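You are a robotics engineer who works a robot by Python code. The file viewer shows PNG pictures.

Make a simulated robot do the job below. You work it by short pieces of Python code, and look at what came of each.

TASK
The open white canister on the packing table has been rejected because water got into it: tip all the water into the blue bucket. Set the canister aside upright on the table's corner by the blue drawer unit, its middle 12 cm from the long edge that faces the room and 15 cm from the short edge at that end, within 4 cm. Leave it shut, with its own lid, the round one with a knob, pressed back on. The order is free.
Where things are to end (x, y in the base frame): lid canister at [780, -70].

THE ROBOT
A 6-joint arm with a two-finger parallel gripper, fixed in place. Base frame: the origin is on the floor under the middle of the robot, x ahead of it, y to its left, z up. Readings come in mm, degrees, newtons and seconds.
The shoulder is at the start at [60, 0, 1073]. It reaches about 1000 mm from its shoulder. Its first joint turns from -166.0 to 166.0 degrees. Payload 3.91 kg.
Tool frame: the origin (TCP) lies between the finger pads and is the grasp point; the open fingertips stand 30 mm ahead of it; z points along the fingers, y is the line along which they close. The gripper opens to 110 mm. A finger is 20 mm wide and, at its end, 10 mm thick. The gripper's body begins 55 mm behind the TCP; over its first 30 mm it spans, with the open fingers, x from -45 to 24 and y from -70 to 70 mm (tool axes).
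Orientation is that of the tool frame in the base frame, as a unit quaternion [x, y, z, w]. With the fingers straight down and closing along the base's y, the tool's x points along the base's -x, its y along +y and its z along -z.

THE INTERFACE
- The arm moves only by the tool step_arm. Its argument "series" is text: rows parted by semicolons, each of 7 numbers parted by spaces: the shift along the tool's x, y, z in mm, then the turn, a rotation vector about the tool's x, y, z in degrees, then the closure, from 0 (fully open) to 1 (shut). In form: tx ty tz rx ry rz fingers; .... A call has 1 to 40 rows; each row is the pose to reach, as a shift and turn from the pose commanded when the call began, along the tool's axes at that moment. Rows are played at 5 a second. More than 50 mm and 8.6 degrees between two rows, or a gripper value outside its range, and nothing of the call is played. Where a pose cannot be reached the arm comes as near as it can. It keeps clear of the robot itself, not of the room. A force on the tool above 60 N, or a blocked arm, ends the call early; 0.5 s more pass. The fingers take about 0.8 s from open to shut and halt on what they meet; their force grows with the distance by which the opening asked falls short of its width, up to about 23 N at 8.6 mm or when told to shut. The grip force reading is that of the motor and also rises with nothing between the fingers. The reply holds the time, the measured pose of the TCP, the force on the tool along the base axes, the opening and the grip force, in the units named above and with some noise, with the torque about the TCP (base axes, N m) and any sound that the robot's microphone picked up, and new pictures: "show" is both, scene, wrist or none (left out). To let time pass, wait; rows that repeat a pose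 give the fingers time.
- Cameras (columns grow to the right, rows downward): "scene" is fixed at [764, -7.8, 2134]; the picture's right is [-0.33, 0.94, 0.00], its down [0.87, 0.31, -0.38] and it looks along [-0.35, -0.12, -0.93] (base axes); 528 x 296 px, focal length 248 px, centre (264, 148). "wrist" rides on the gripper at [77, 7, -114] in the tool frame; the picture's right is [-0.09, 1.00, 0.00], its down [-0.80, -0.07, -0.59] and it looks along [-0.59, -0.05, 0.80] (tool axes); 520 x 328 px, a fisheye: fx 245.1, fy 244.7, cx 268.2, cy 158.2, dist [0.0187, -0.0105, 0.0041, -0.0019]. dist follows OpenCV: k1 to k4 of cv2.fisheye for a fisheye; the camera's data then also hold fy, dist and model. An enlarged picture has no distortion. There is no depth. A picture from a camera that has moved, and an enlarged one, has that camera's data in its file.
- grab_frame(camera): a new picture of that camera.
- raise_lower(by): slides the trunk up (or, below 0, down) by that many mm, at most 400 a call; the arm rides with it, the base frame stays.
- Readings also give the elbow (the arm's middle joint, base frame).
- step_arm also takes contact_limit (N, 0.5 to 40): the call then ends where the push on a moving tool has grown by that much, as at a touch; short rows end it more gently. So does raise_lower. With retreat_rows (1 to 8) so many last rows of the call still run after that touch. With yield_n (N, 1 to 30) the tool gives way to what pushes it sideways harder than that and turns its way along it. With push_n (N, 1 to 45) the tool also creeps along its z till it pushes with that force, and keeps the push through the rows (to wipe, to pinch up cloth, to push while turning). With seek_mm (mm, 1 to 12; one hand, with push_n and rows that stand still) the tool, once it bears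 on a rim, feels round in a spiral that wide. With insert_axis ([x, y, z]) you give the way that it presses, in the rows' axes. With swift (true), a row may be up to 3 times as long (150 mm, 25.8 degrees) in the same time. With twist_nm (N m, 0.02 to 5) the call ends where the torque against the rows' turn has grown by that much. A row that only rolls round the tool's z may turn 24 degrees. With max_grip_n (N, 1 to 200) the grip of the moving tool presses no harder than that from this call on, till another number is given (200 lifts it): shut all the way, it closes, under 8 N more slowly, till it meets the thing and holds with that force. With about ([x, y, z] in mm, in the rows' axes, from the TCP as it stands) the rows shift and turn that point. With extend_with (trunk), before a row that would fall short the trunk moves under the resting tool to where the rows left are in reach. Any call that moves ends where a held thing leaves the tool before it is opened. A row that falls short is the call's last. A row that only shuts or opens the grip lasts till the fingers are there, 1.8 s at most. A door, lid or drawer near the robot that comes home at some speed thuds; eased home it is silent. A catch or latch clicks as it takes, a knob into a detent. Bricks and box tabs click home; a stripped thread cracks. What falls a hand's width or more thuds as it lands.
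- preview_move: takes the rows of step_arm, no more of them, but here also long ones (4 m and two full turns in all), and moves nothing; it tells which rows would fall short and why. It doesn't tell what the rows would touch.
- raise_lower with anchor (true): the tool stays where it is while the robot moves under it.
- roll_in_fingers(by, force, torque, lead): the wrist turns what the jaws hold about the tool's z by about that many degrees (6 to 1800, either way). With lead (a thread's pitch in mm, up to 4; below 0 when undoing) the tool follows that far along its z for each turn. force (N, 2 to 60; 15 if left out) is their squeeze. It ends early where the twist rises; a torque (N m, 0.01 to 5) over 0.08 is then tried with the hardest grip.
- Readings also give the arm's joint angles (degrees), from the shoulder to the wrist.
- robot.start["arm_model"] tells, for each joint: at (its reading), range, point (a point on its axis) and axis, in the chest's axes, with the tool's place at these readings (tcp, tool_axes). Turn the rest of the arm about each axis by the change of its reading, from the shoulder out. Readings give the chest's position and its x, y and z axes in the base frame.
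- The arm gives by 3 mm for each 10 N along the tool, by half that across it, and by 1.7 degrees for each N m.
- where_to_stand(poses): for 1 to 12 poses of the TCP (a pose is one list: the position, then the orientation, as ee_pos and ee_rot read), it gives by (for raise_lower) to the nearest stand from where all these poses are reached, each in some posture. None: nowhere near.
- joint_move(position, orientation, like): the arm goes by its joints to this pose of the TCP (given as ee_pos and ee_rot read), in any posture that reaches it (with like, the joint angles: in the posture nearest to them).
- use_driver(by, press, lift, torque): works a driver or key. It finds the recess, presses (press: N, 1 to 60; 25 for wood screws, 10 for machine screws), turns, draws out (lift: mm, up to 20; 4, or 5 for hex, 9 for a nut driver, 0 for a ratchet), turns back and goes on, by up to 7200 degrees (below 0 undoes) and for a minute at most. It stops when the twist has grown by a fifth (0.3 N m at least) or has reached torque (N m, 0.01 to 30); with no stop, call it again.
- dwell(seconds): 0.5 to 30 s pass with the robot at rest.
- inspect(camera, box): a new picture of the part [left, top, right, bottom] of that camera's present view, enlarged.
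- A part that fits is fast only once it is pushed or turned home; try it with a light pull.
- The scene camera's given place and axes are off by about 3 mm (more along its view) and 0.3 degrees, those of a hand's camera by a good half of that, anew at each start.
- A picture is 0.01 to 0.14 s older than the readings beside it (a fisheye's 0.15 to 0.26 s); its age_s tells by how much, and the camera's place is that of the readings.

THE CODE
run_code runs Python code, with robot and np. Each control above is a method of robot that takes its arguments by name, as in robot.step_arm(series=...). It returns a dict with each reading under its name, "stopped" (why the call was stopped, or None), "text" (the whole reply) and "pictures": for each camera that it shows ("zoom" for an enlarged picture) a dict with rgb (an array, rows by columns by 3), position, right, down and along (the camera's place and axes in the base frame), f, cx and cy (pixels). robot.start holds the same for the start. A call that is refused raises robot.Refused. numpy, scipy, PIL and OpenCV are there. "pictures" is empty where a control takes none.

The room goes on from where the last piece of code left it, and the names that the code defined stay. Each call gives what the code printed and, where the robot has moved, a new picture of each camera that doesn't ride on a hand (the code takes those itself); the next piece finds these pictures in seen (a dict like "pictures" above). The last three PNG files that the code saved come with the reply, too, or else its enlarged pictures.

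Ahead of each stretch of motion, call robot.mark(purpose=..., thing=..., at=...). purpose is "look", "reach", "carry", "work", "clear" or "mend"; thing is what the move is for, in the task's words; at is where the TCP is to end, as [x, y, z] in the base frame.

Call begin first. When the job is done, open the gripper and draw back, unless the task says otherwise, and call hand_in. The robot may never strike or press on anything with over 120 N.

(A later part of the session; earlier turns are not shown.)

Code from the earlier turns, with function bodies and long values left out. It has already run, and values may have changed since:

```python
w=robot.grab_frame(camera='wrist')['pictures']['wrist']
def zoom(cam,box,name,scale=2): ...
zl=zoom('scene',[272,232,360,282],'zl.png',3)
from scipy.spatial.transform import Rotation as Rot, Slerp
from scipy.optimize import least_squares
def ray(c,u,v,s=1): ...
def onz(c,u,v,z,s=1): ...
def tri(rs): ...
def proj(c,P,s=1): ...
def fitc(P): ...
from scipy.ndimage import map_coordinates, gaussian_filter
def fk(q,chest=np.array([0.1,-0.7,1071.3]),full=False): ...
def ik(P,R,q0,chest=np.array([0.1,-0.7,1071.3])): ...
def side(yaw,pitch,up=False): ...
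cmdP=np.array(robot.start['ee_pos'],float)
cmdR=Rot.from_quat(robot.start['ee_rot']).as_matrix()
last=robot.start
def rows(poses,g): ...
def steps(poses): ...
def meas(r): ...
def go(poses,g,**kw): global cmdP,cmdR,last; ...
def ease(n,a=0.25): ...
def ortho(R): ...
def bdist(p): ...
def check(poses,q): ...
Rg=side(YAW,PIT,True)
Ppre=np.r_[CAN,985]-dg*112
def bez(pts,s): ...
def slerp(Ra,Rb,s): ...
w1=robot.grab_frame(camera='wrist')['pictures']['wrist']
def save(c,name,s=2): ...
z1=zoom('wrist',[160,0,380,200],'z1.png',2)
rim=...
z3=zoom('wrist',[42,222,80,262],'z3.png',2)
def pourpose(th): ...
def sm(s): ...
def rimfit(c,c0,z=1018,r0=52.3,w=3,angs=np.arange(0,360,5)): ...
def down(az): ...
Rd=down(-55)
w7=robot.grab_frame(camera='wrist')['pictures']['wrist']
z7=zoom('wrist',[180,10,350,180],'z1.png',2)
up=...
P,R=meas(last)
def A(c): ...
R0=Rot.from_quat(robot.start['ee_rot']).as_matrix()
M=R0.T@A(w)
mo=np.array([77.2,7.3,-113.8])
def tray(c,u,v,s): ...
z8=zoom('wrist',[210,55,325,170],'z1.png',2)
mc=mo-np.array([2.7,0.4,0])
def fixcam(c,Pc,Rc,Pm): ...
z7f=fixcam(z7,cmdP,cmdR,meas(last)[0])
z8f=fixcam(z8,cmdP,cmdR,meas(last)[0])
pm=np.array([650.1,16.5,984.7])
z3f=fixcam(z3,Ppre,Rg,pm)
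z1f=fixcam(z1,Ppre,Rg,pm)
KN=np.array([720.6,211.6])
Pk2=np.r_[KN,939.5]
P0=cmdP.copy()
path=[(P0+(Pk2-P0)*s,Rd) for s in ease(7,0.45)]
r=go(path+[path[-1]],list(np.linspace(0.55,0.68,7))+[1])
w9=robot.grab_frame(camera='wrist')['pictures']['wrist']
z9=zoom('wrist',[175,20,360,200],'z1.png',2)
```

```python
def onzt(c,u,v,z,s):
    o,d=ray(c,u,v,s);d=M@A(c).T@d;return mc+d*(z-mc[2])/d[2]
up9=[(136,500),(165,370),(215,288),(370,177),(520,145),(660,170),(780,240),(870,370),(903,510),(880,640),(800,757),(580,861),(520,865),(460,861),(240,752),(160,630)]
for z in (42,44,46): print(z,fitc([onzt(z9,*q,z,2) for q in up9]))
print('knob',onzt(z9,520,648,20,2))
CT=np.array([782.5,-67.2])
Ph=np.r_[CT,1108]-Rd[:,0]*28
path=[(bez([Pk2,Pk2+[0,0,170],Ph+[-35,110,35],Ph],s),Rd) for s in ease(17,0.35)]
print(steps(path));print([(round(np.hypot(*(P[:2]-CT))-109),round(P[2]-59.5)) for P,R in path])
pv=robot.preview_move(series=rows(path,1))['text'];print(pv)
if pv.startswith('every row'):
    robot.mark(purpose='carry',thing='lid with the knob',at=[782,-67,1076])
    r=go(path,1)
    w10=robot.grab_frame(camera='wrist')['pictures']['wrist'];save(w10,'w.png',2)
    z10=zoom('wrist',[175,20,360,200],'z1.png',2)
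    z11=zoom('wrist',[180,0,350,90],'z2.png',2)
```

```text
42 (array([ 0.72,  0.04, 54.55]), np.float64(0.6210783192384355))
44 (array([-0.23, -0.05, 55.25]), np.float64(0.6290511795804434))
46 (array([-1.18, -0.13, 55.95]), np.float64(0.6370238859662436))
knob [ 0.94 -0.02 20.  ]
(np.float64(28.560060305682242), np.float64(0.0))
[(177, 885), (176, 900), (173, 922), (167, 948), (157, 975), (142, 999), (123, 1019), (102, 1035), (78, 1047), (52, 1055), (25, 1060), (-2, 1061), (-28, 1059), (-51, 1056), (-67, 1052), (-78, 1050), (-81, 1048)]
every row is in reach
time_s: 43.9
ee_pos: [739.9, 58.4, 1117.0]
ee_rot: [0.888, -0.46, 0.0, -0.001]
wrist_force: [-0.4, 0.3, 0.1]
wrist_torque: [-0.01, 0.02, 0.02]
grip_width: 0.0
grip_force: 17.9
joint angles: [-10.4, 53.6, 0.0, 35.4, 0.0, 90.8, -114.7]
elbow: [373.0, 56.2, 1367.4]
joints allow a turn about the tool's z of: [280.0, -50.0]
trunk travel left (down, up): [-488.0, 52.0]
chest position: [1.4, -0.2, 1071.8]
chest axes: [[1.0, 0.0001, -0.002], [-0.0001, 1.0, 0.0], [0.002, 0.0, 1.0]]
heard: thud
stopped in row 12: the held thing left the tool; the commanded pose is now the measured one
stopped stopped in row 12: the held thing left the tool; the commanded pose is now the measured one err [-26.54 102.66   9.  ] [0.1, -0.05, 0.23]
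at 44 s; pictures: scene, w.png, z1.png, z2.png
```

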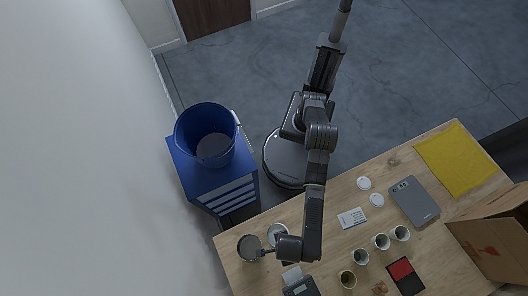

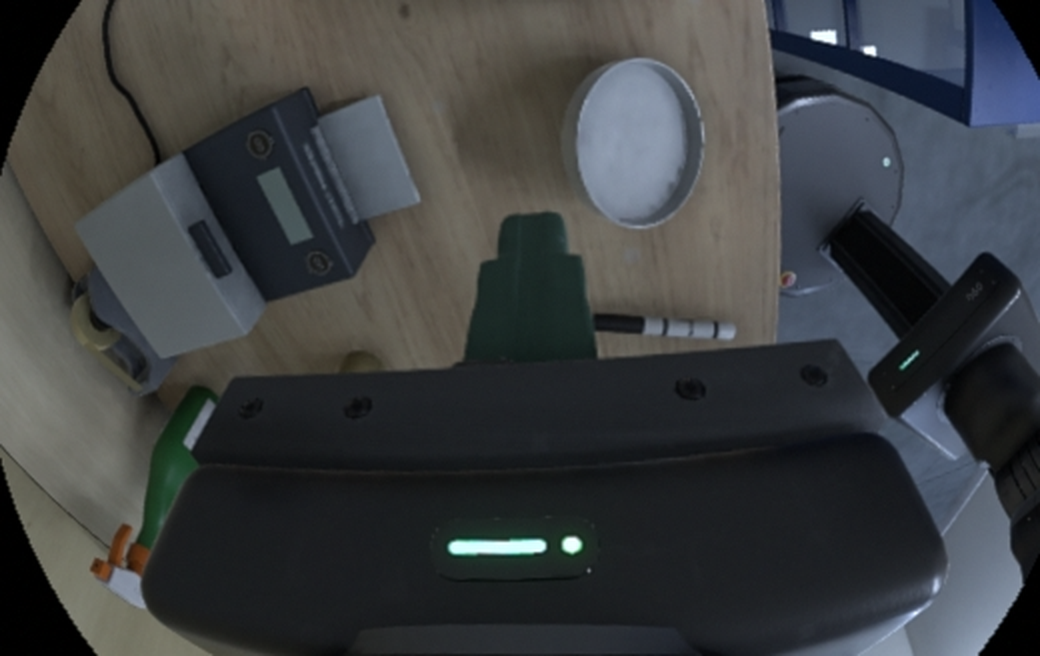

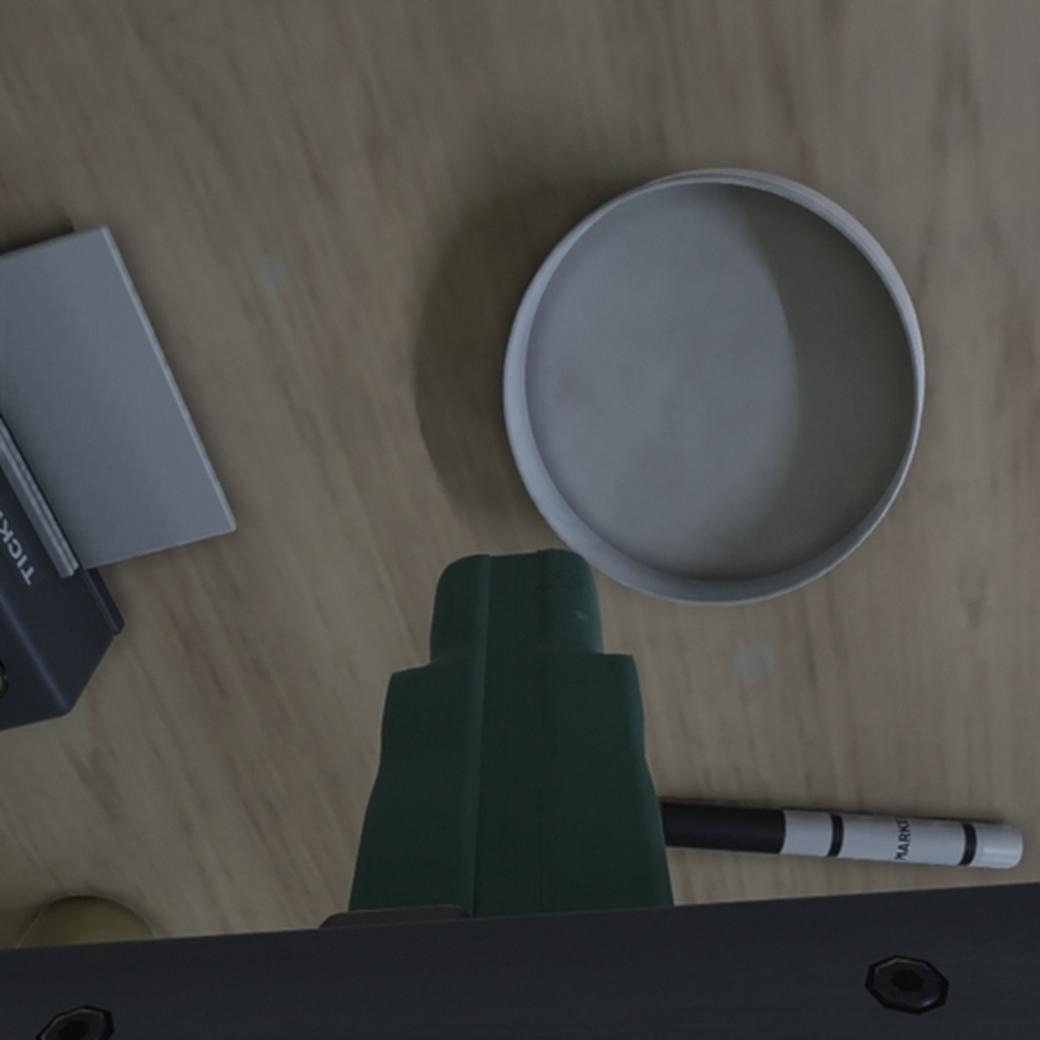

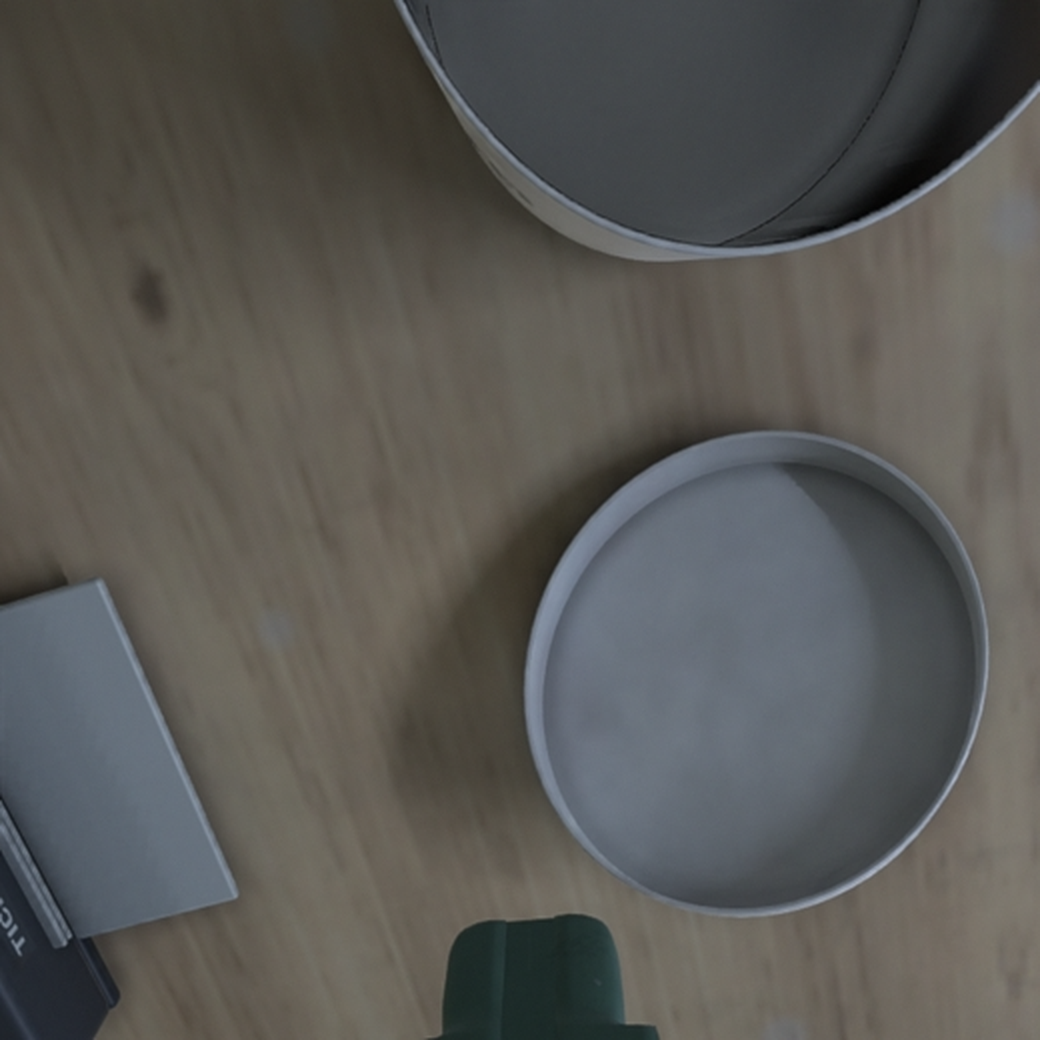

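```python
w10=robot.grab_frame(camera='wrist')['pictures']['wrist'];save(w10,'w.png',2)
z11=zoom('wrist',[230,0,400,130],'z2.png',2)
zc6=zoom('scene',[225,212,313,262],'zc.png',3)
```

```text
at 44 s; pictures: w.png, z2.png, zc.png
```

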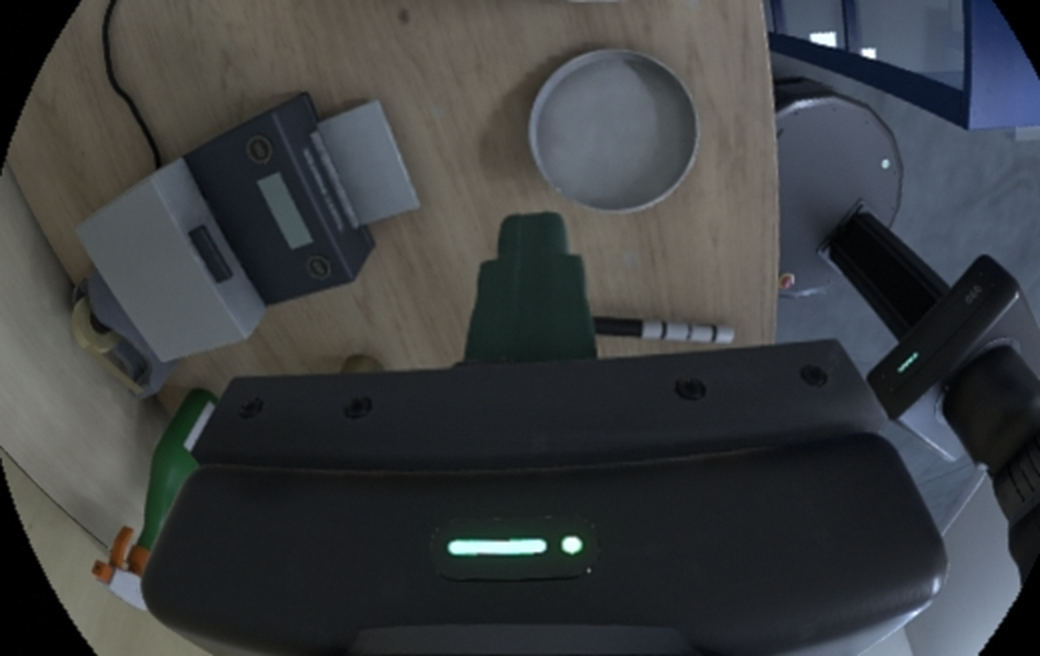

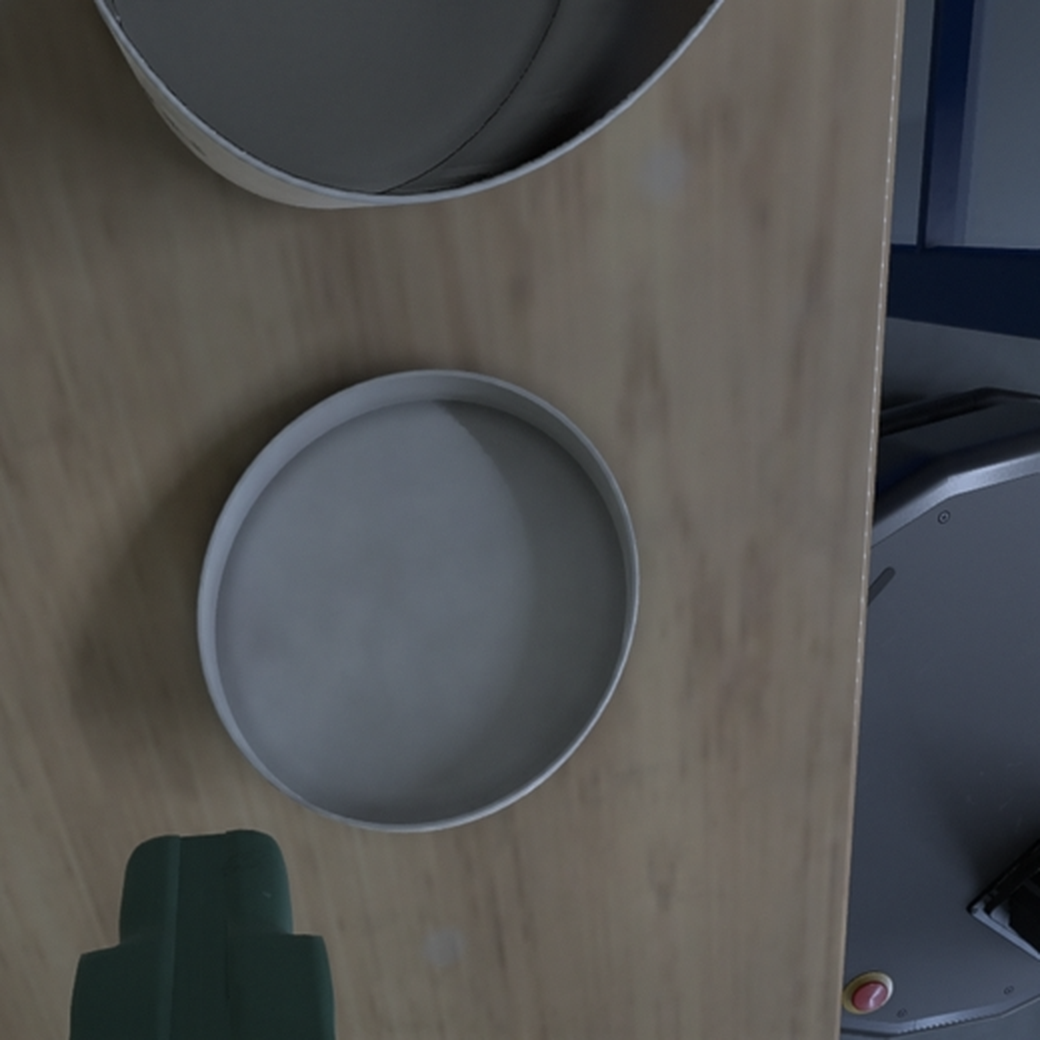

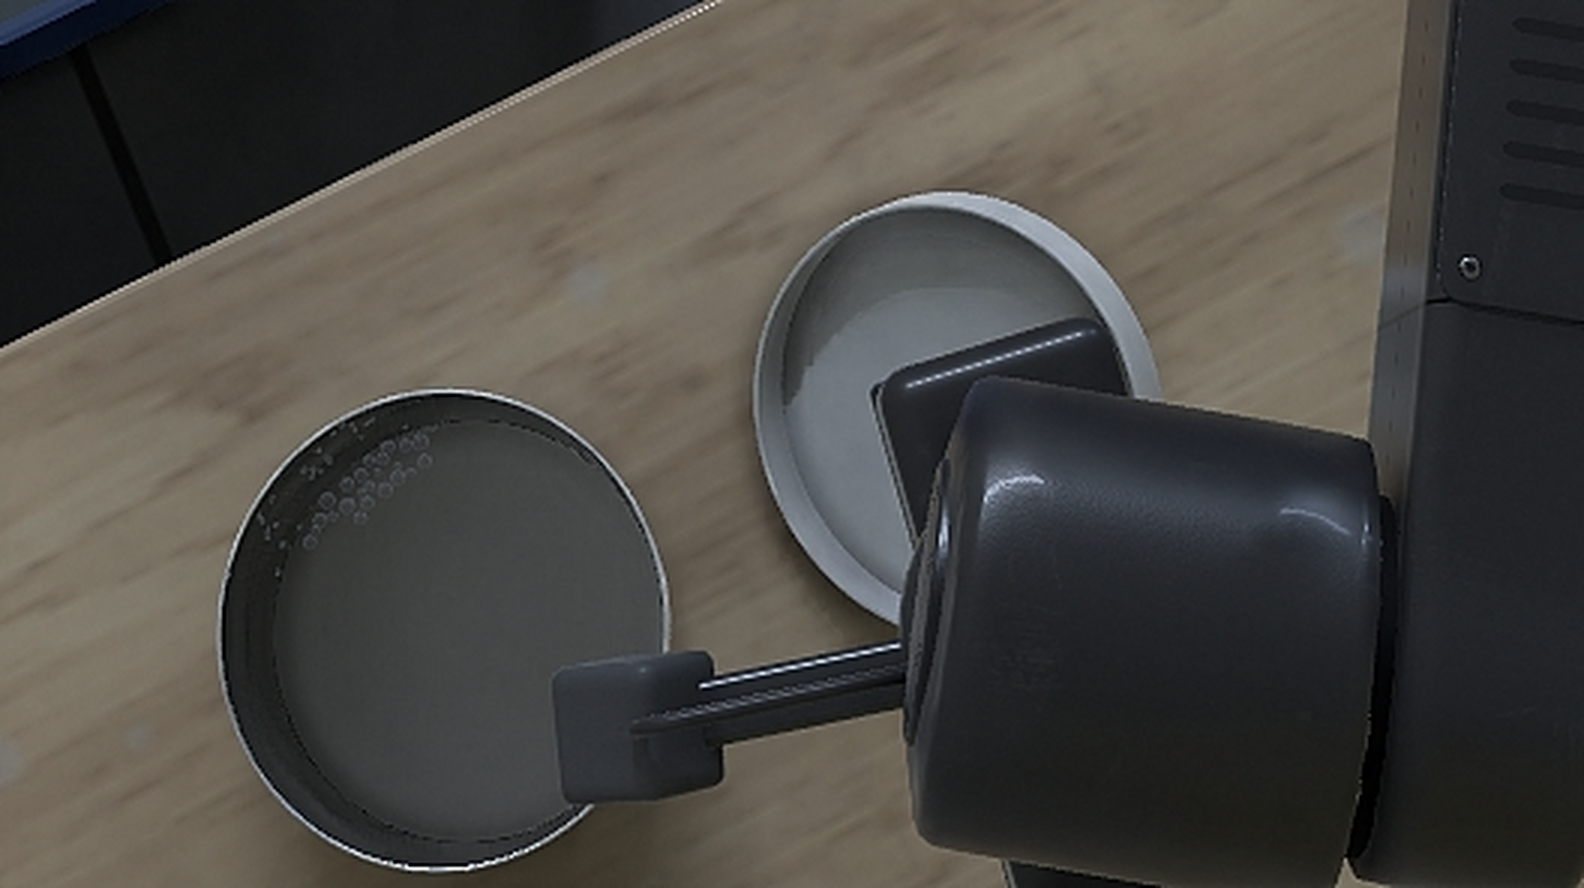

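```python
Pn,Rn=meas(last)
zA=zoom('wrist',[255,15,360,115],'z2.png',2)
zB=zoom('scene',[250,218,310,252],'zc.png',3)
print(zA['position']-Rn@mo,Pn)
zAf=fixcam(zA,zA['position']-Rn@mo,Rn,zA['position']-Rn@mo);z11f=fixcam(z11,zA['position']-Rn@mo,Rn,zA['position']-Rn@mo)
print(rimfit(zc6,[780,-67],angs=np.arange(100,380,5)))
for z in (1015,1016,1017): print(z,fitc([onz(z11f,*q,z,2) for q in [(101,0),(150,78),(220,145),(300,186),(390,201),(480,186),(570,145),(650,83),(716,5)]]))
def nvec(t,a): t,a=np.radians([t,a]);return np.array([np.sin(t)*np.cos(a),np.sin(t)*np.sin(a),np.cos(t)])
def cres(rs,c,n,r):
    return [np.linalg.norm(o+d*((c-o)@n)/(d@n)-c)-r for o,d in rs]
ro=[ray(z11f,*q,2) for q in [(198,610),(225,505),(290,423),(365,380),(440,370),(520,388),(590,443),(628,515),(638,590),(615,690),(555,770),(480,817),(405,832),(320,815),(250,762),(210,690)]]
ro2=[ray(zc6,*q,3) for q in [(754,400),(775,305),(830,233),(775,510),(830,587),(890,625)]]
ri=[ray(z11f,*q,2) for q in [(216,620),(240,525),(300,450),(370,411),(440,400),(520,420),(580,470),(622,560)]]
ri2=[ray(zc6,*q,3) for q in [(784,400),(800,490),(850,565),(895,594)]]
def res(x):
    n=nvec(x[3],x[4]);return cres(ro+ro2,x[:3],n,x[5])+cres(ri+ri2,x[:3]-n*x[6],n,x[7])
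s=least_squares(res,[680,65,920,27,-20,55,15,53]);print(s.x,np.abs(s.fun).max(),s.fun)
LF=s.x
```

```text
[ 741.33   59.77 1117.78] [ 739.9   58.4 1117. ]
(array([780.38, -67.23,  52.52]), np.float64(0.10868089113118629))
1015 (array([782.56, -64.7 ,  51.74]), np.float64(0.3128433177444876))
1016 (array([782.54, -64.42,  51.51]), np.float64(0.3113983356616359))
1017 (array([782.52, -64.15,  51.27]), np.float64(0.3099533510779935))
[682.84  46.07 886.32   4.38 -28.48  62.    -7.25  55.13] 2.2511019751033956 [-0.23 -0.28 -0.44 -0.51 -1.1  -1.16 -1.24 -1.09 -0.77  0.03  0.12  0.34
  0.3   0.07 -0.35 -0.47  2.25  2.13  0.51  2.03  0.84 -0.99  1.21  0.95
  0.31 -0.24 -0.53 -0.68 -0.68  0.48  0.77  0.48 -0.25 -1.81]
at 44 s; pictures: z2.png, zc.png
```

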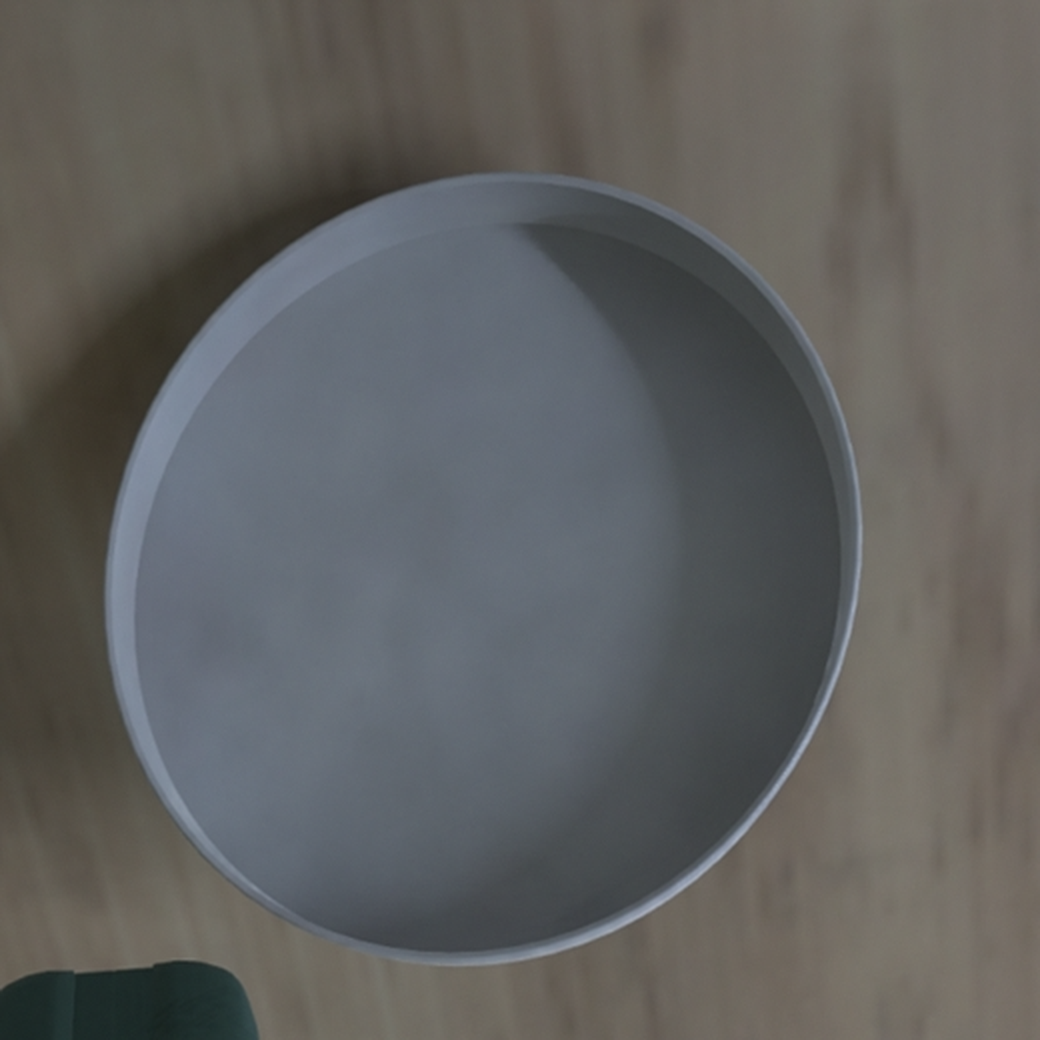

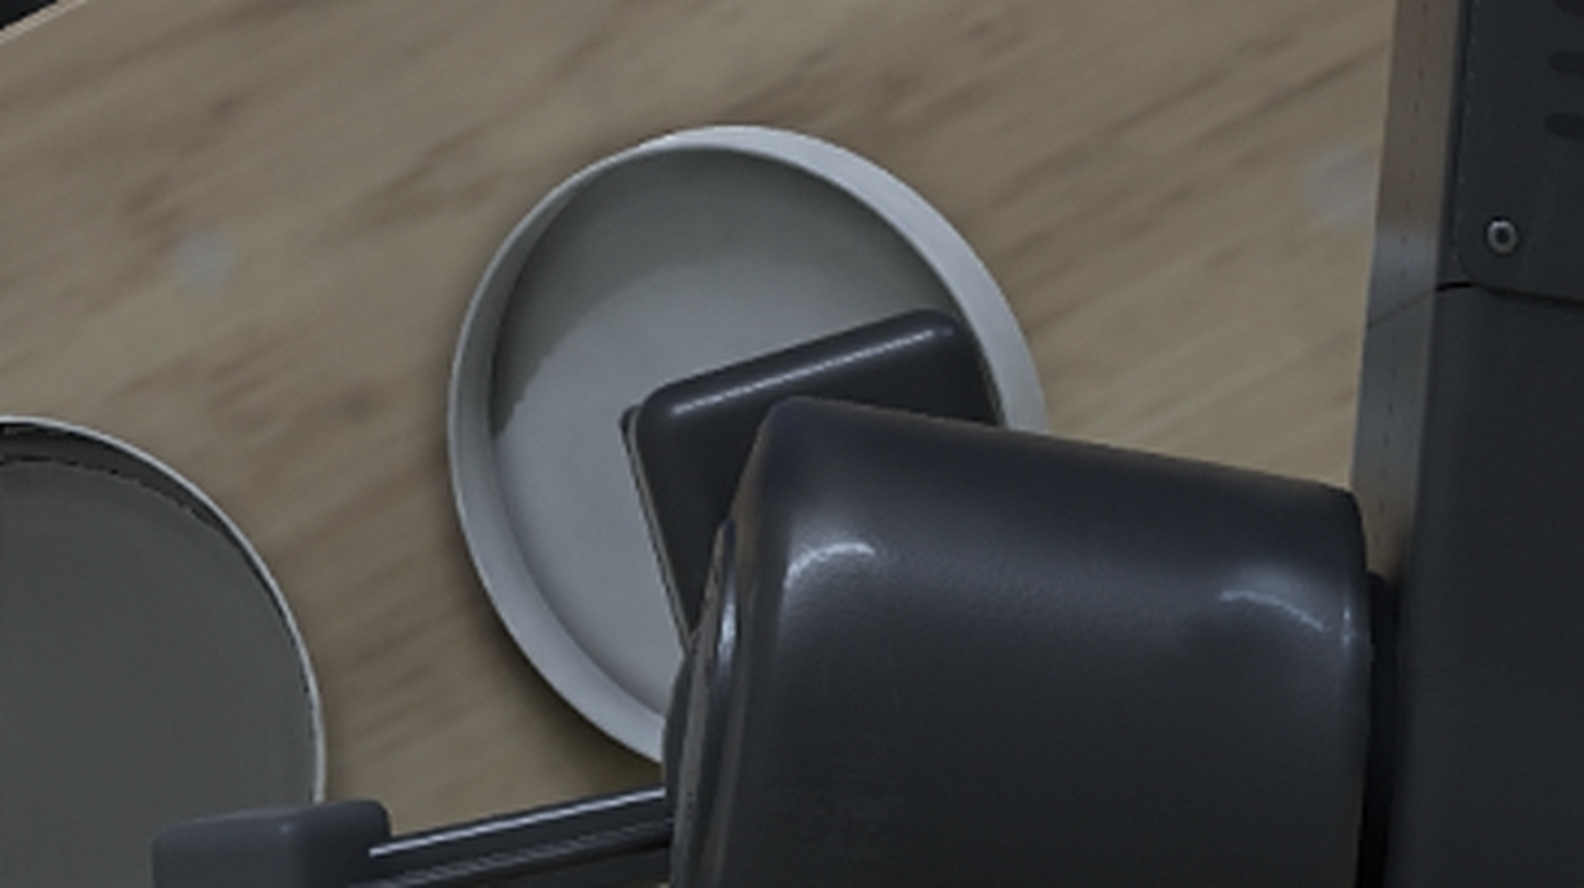

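```python
import time
prev=None
for i in range(5):
    z=robot.inspect(camera='wrist',box=[255,15,360,115])['pictures']['zoom']
    g=gaussian_filter(z['rgb'].astype(float).mean(2),1.5)
    if prev is not None: print(np.abs(g-prev).max(),(np.abs(g-prev)>8).sum())
    prev=g; time.sleep(0.5)
zA=zoom('wrist',[255,15,360,115],'z2.png',2)
zB=zoom('scene',[250,218,310,252],'zc.png',3)
```

```text
4.041744188200255 0
5.422806733002005 0
1.15576133368414 0
2.914102177074483 0
at 44 s; pictures: z2.png, zc.png
```

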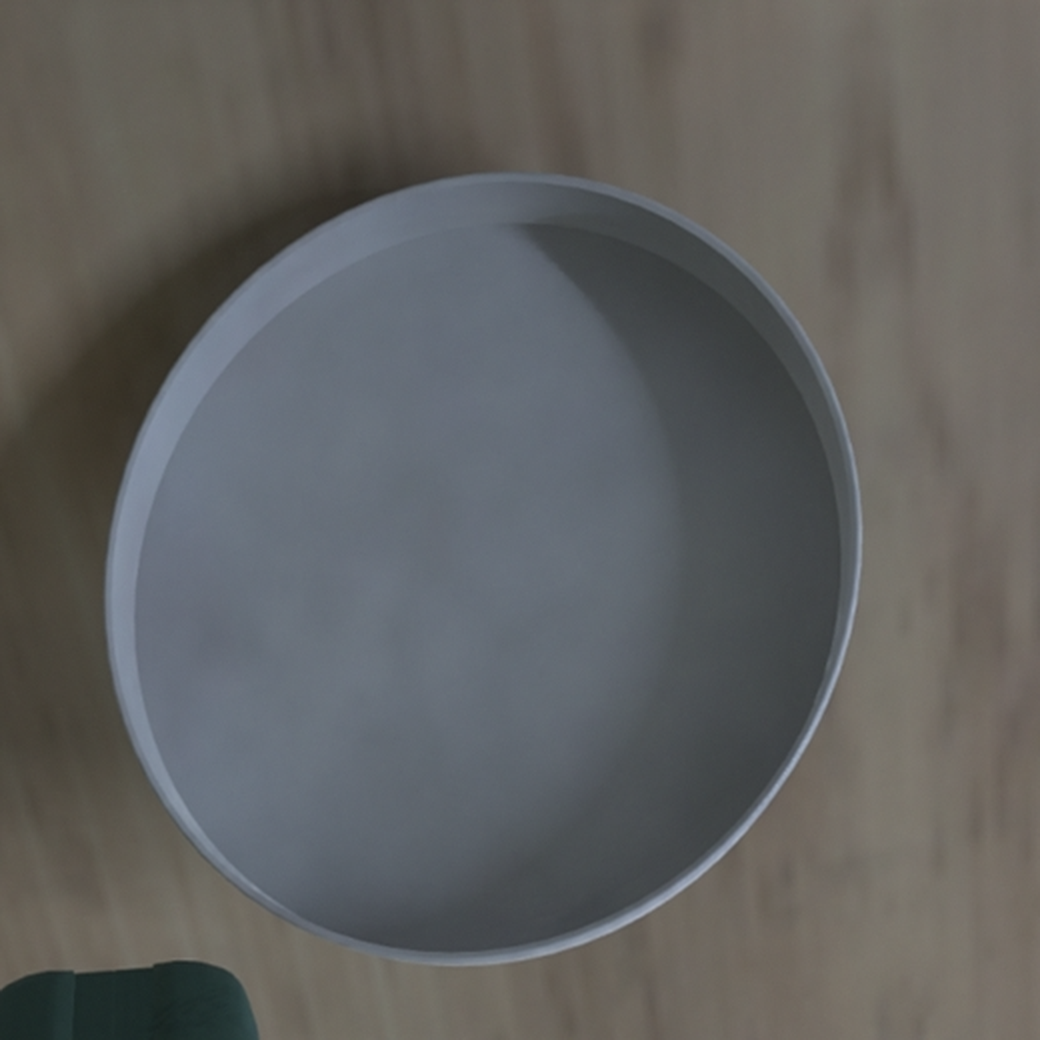

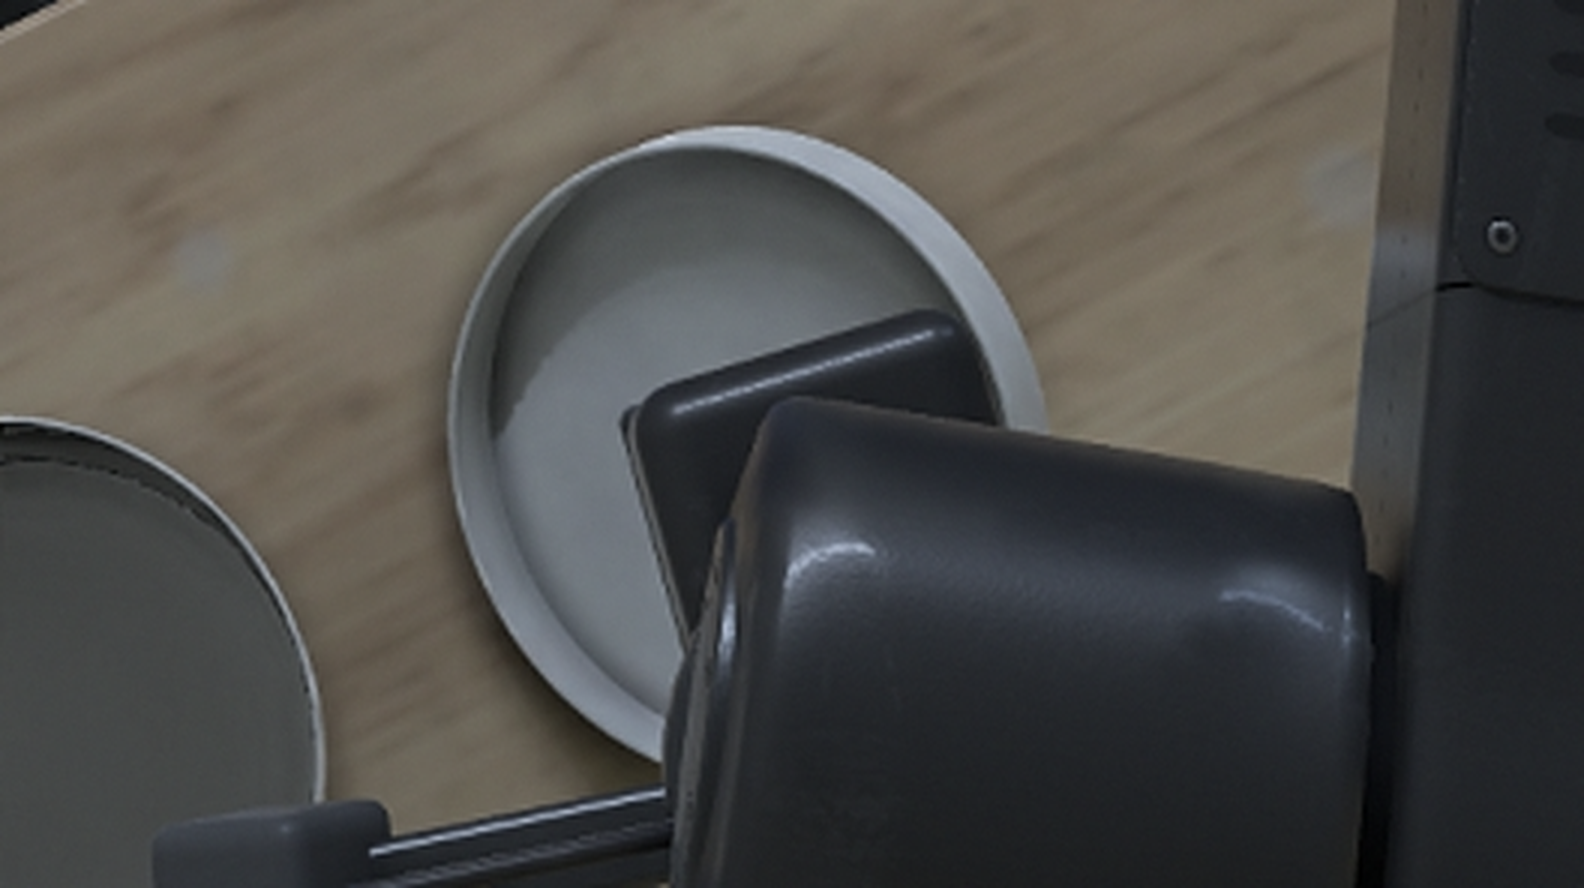

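```python
Pn=(zA['position']-Rn@mo+Pn)/2
zAf=fixcam(zA,Pn,Rn,Pn)
def fixs(c): c=dict(c);c['position']=c['position']+np.array([2.1,0,0]);return c
zBf=fixs(zB)
ro=[ray(zAf,*q,2) for q in [(106,600),(125,470),(190,340),(290,240),(400,187),(510,172),(620,189),(720,240),(800,328),(848,430),(862,530),(840,670),(780,790),(690,885),(580,947),(460,966),(350,947),(240,888),(160,795),(116,690)]]
ro2=[ray(zBf,*q,3) for q in [(447,440),(465,320),(520,220),(600,160),(470,570),(530,670),(620,745)]]
ro3=[ray(zBf,*q,3) for q in [(700,145),(800,171),(890,236),(950,308),(995,400)]]
ri=[ray(zAf,*q,2) for q in [(135,620),(155,490),(220,365),(310,283),(410,236),(520,222),(630,240),(720,290),(795,380),(838,500)]]
ri2=[ray(zBf,*q,3) for q in [(490,410),(505,530),(560,635),(640,712),(510,300)]]
def res(x):
    n=nvec(x[3],x[4]);return cres(ro+ro2,x[:3],n,x[5])+cres(ro3,x[:3],n,x[5]-0.8)+cres(ri+ri2,x[:3]-n*x[6],n,x[7])
for init in ([680,65,920,27,-20,55,15,53],[690,50,915,25,-35,55,15,53]):
    s=least_squares(res,init);print(s.x,np.abs(s.fun).max(),s.cost)
for a in (-20,160):
    s2=least_squares(lambda x:cres(ro,x[:3],nvec(x[3],x[4]),55),[680,65,920,27,a]);print('wrist',s2.x,np.abs(s2.fun).max())
    s2=least_squares(lambda x:cres(ro2,x[:3],nvec(x[3],x[4]),55)+cres(ro3,x[:3],nvec(x[3],x[4]),54.2),[680,65,920,27,a]);print('scene',s2.x,np.abs(s2.fun).max())
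print(s.fun)
```

```text
[696.37  35.55 924.93  32.97 -40.38  55.47   7.    51.61] 2.973354937025796 49.131534468430196
[696.37  35.55 924.93  32.97 -40.38  55.47   7.    51.61] 2.973352970871325 49.13153446817763
wrist [692.79  40.76 921.17   9.14 -13.02] 0.3912495288511195
scene [695.42  32.23 927.82  32.5  -42.6 ] 0.6546859836206949
wrist [692.79  40.76 921.17  -9.14 166.98] 0.3912501198238303
scene [694.24  33.66 932.02  25.42 134.35] 0.6602005922063299
[-0.43 -0.68 -0.69 -0.44 -0.67 -1.2  -1.54 -1.85 -2.47 -2.46 -2.49 -2.12
 -1.2   0.04  1.3   1.53  1.29  1.04  0.42  0.07  2.21  2.32  2.86  2.97
  2.46  1.2  -0.8   2.48  1.04 -0.8  -1.53 -1.86  0.35 -0.19 -0.12 -0.4
 -0.58 -0.86 -0.52 -0.38 -0.53 -0.27  1.01  0.94  0.09 -0.66  2.11]
at 44 s; pictures: none, as the robot has not moved
```

```python
robot.mark(purpose='mend',thing='lid with the knob',at=Pn.round().tolist())
r=robot.dwell(seconds=1.5);last=r;print(r['text'])
zA=zoom('wrist',[240,0,380,125],'z2.png',2)
zB=zoom('scene',[245,215,315,255],'zc.png',3)
```

```text
time_s: 46.0
ee_pos: [740.1, 58.5, 1117.1]
ee_rot: [0.888, -0.46, 0.001, -0.001]
wrist_force: [-0.4, 0.3, 0.3]
mean force: [0.14, 0.0, 0.0]
wrist_torque: [0.02, 0.01, -0.01]
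grip_width: 0.0
grip_force: 17.8
joint angles: [-10.4, 53.6, 0.0, 35.4, -0.1, 90.7, -114.7]
elbow: [373.0, 56.2, 1367.4]
trunk travel left (down, up): [-488.0, 52.0]
chest position: [1.3, 0.2, 1071.8]
chest axes: [[1.0, 0.0, -0.0019], [0.0, 1.0, -0.0004], [0.0019, 0.0004, 1.0]]
at 46 s; pictures: scene, z2.png, zc.png
```

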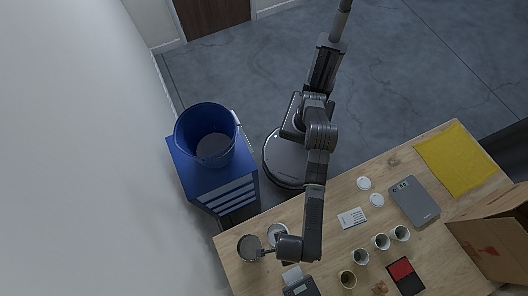

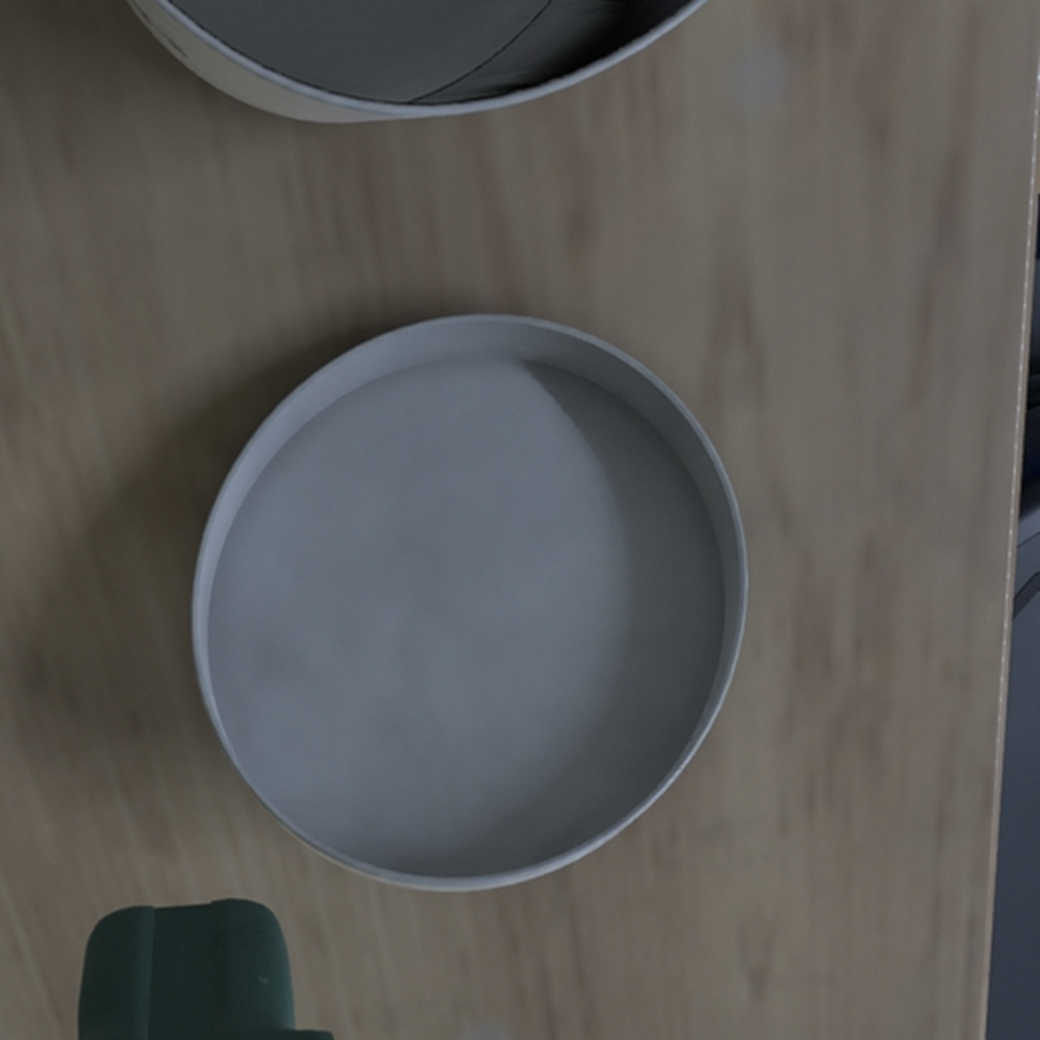

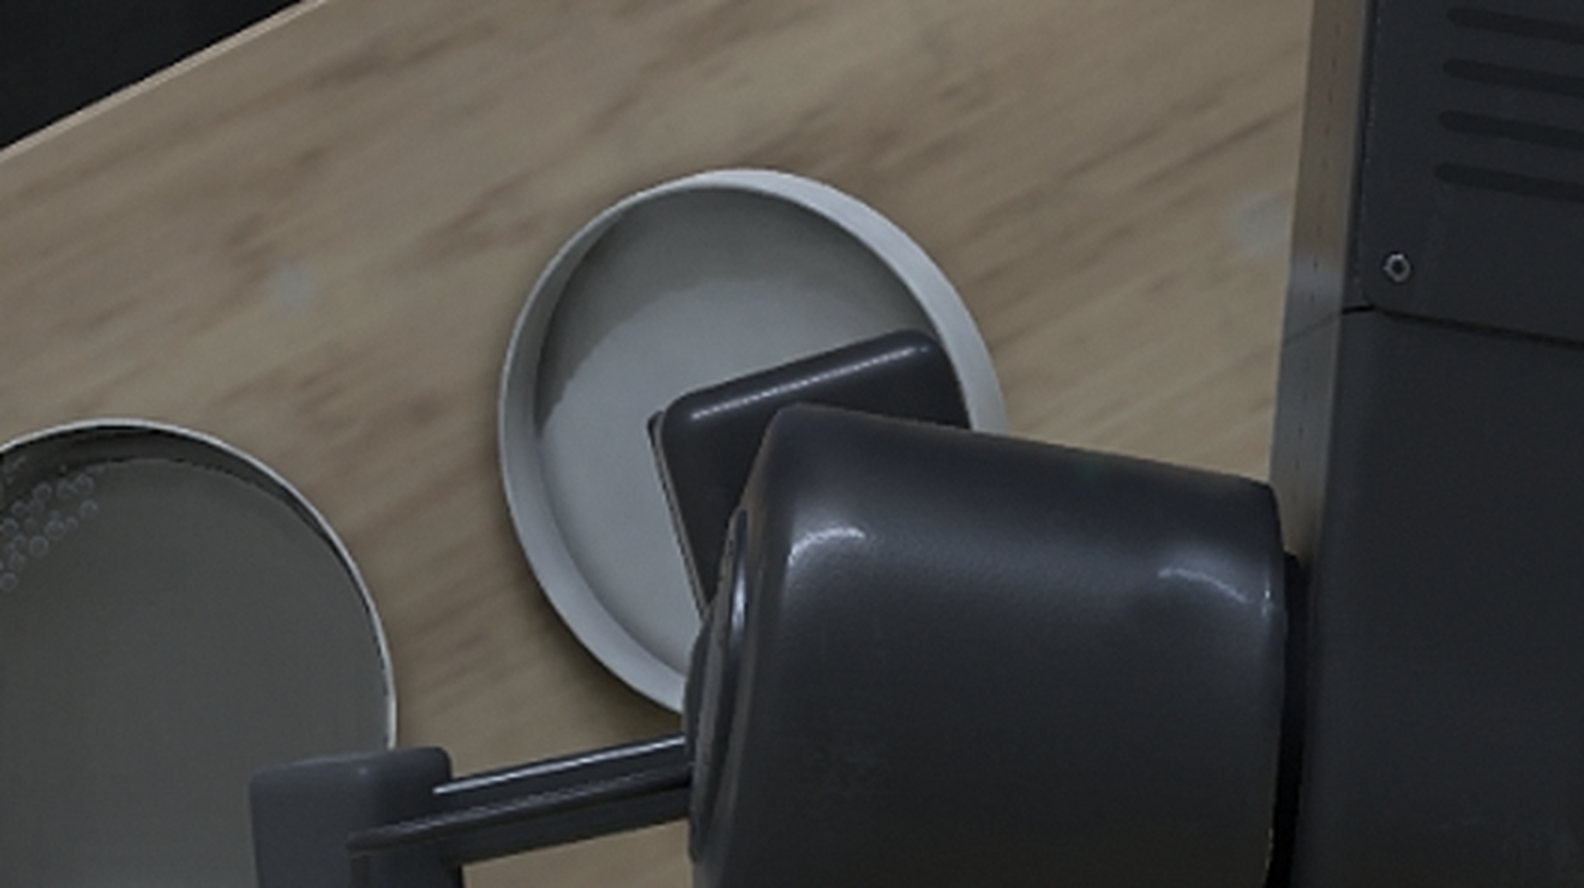

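```python
Pn=(Pn*2+meas(last)[0]+zA['position']-Rn@mo)/4;print(Pn,zA['position']-Rn@mo)
zAf=fixcam(zA,Pn,Rn,Pn);zBf=fixs(zB)
ro=[ray(zAf,*q,2) for q in [(192,620),(208,520),(255,433),(325,365),(400,326),(490,313),(570,327),(650,370),(710,440),(740,510),(748,585),(735,670),(698,750),(640,814),(560,863),(450,888),(350,865),(270,808),(215,722)]]
ro2=[ray(zBf,*q,3) for q in [(498,430),(514,335),(560,250),(630,197),(518,550),(570,635),(650,700)]]
ro3=[ray(zBf,*q,3) for q in [(720,185),(800,208),(880,265),(935,332),(968,410)]]
ri=[ray(zAf,*q,2) for q in [(208,630),(225,535),(275,452),(340,397),(410,366),(490,357),(570,371),(640,413),(695,482),(724,590),(712,685)]]
ri2=[ray(zBf,*q,3) for q in [(534,410),(547,505),(595,595),(670,668),(552,312)]]
for init in ([680,65,920,27,-20,55,15,53],[690,50,915,25,-35,55,15,53]):
    s=least_squares(res,init);print(s.x,np.abs(s.fun).max(),s.cost)
s2=least_squares(lambda x:cres(ro,x[:3],nvec(x[3],x[4]),55),[680,65,920,27,-20]);print('wrist',s2.x,np.abs(s2.fun).max())
s2=least_squares(lambda x:cres(ro2,x[:3],nvec(x[3],x[4]),55)+cres(ro3,x[:3],nvec(x[3],x[4]),54.2),[680,65,920,27,-20]);print('scene',s2.x,np.abs(s2.fun).max())
print(s.fun);LF=s.x
```

```text
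[ 740.67   59.14 1117.42] [ 741.33   59.87 1117.78]
[694.31  32.73 924.13  30.91 -44.32  54.73  14.25  53.06] 1.2925239904952264 7.9204423835419195
[694.31  32.73 924.13  30.91 -44.32  54.73  14.25  53.06] 1.2925230791832547 7.920442383553102
wrist [691.41  37.75 921.84  10.97  30.32] 0.5076966558096601
scene [694.86  32.01 931.16  32.   -42.89] 0.6976365081261164
[ 0.02 -0.13 -0.44 -0.45 -0.26 -0.55 -0.74 -0.66 -0.71 -0.48 -0.57 -0.36
 -0.05 -0.1   0.04  0.89  0.52  0.04 -0.36  0.56  0.46  1.08  1.29  1.23
  0.58 -0.27  0.87 -0.27 -0.93 -0.29  0.05  0.26  0.5   0.22 -0.17 -0.39
 -0.68 -0.31 -0.32 -0.3  -0.36 -0.28  0.8   0.69 -0.4  -0.52  1.25]
at 46 s; pictures: none, as the robot has not moved
```

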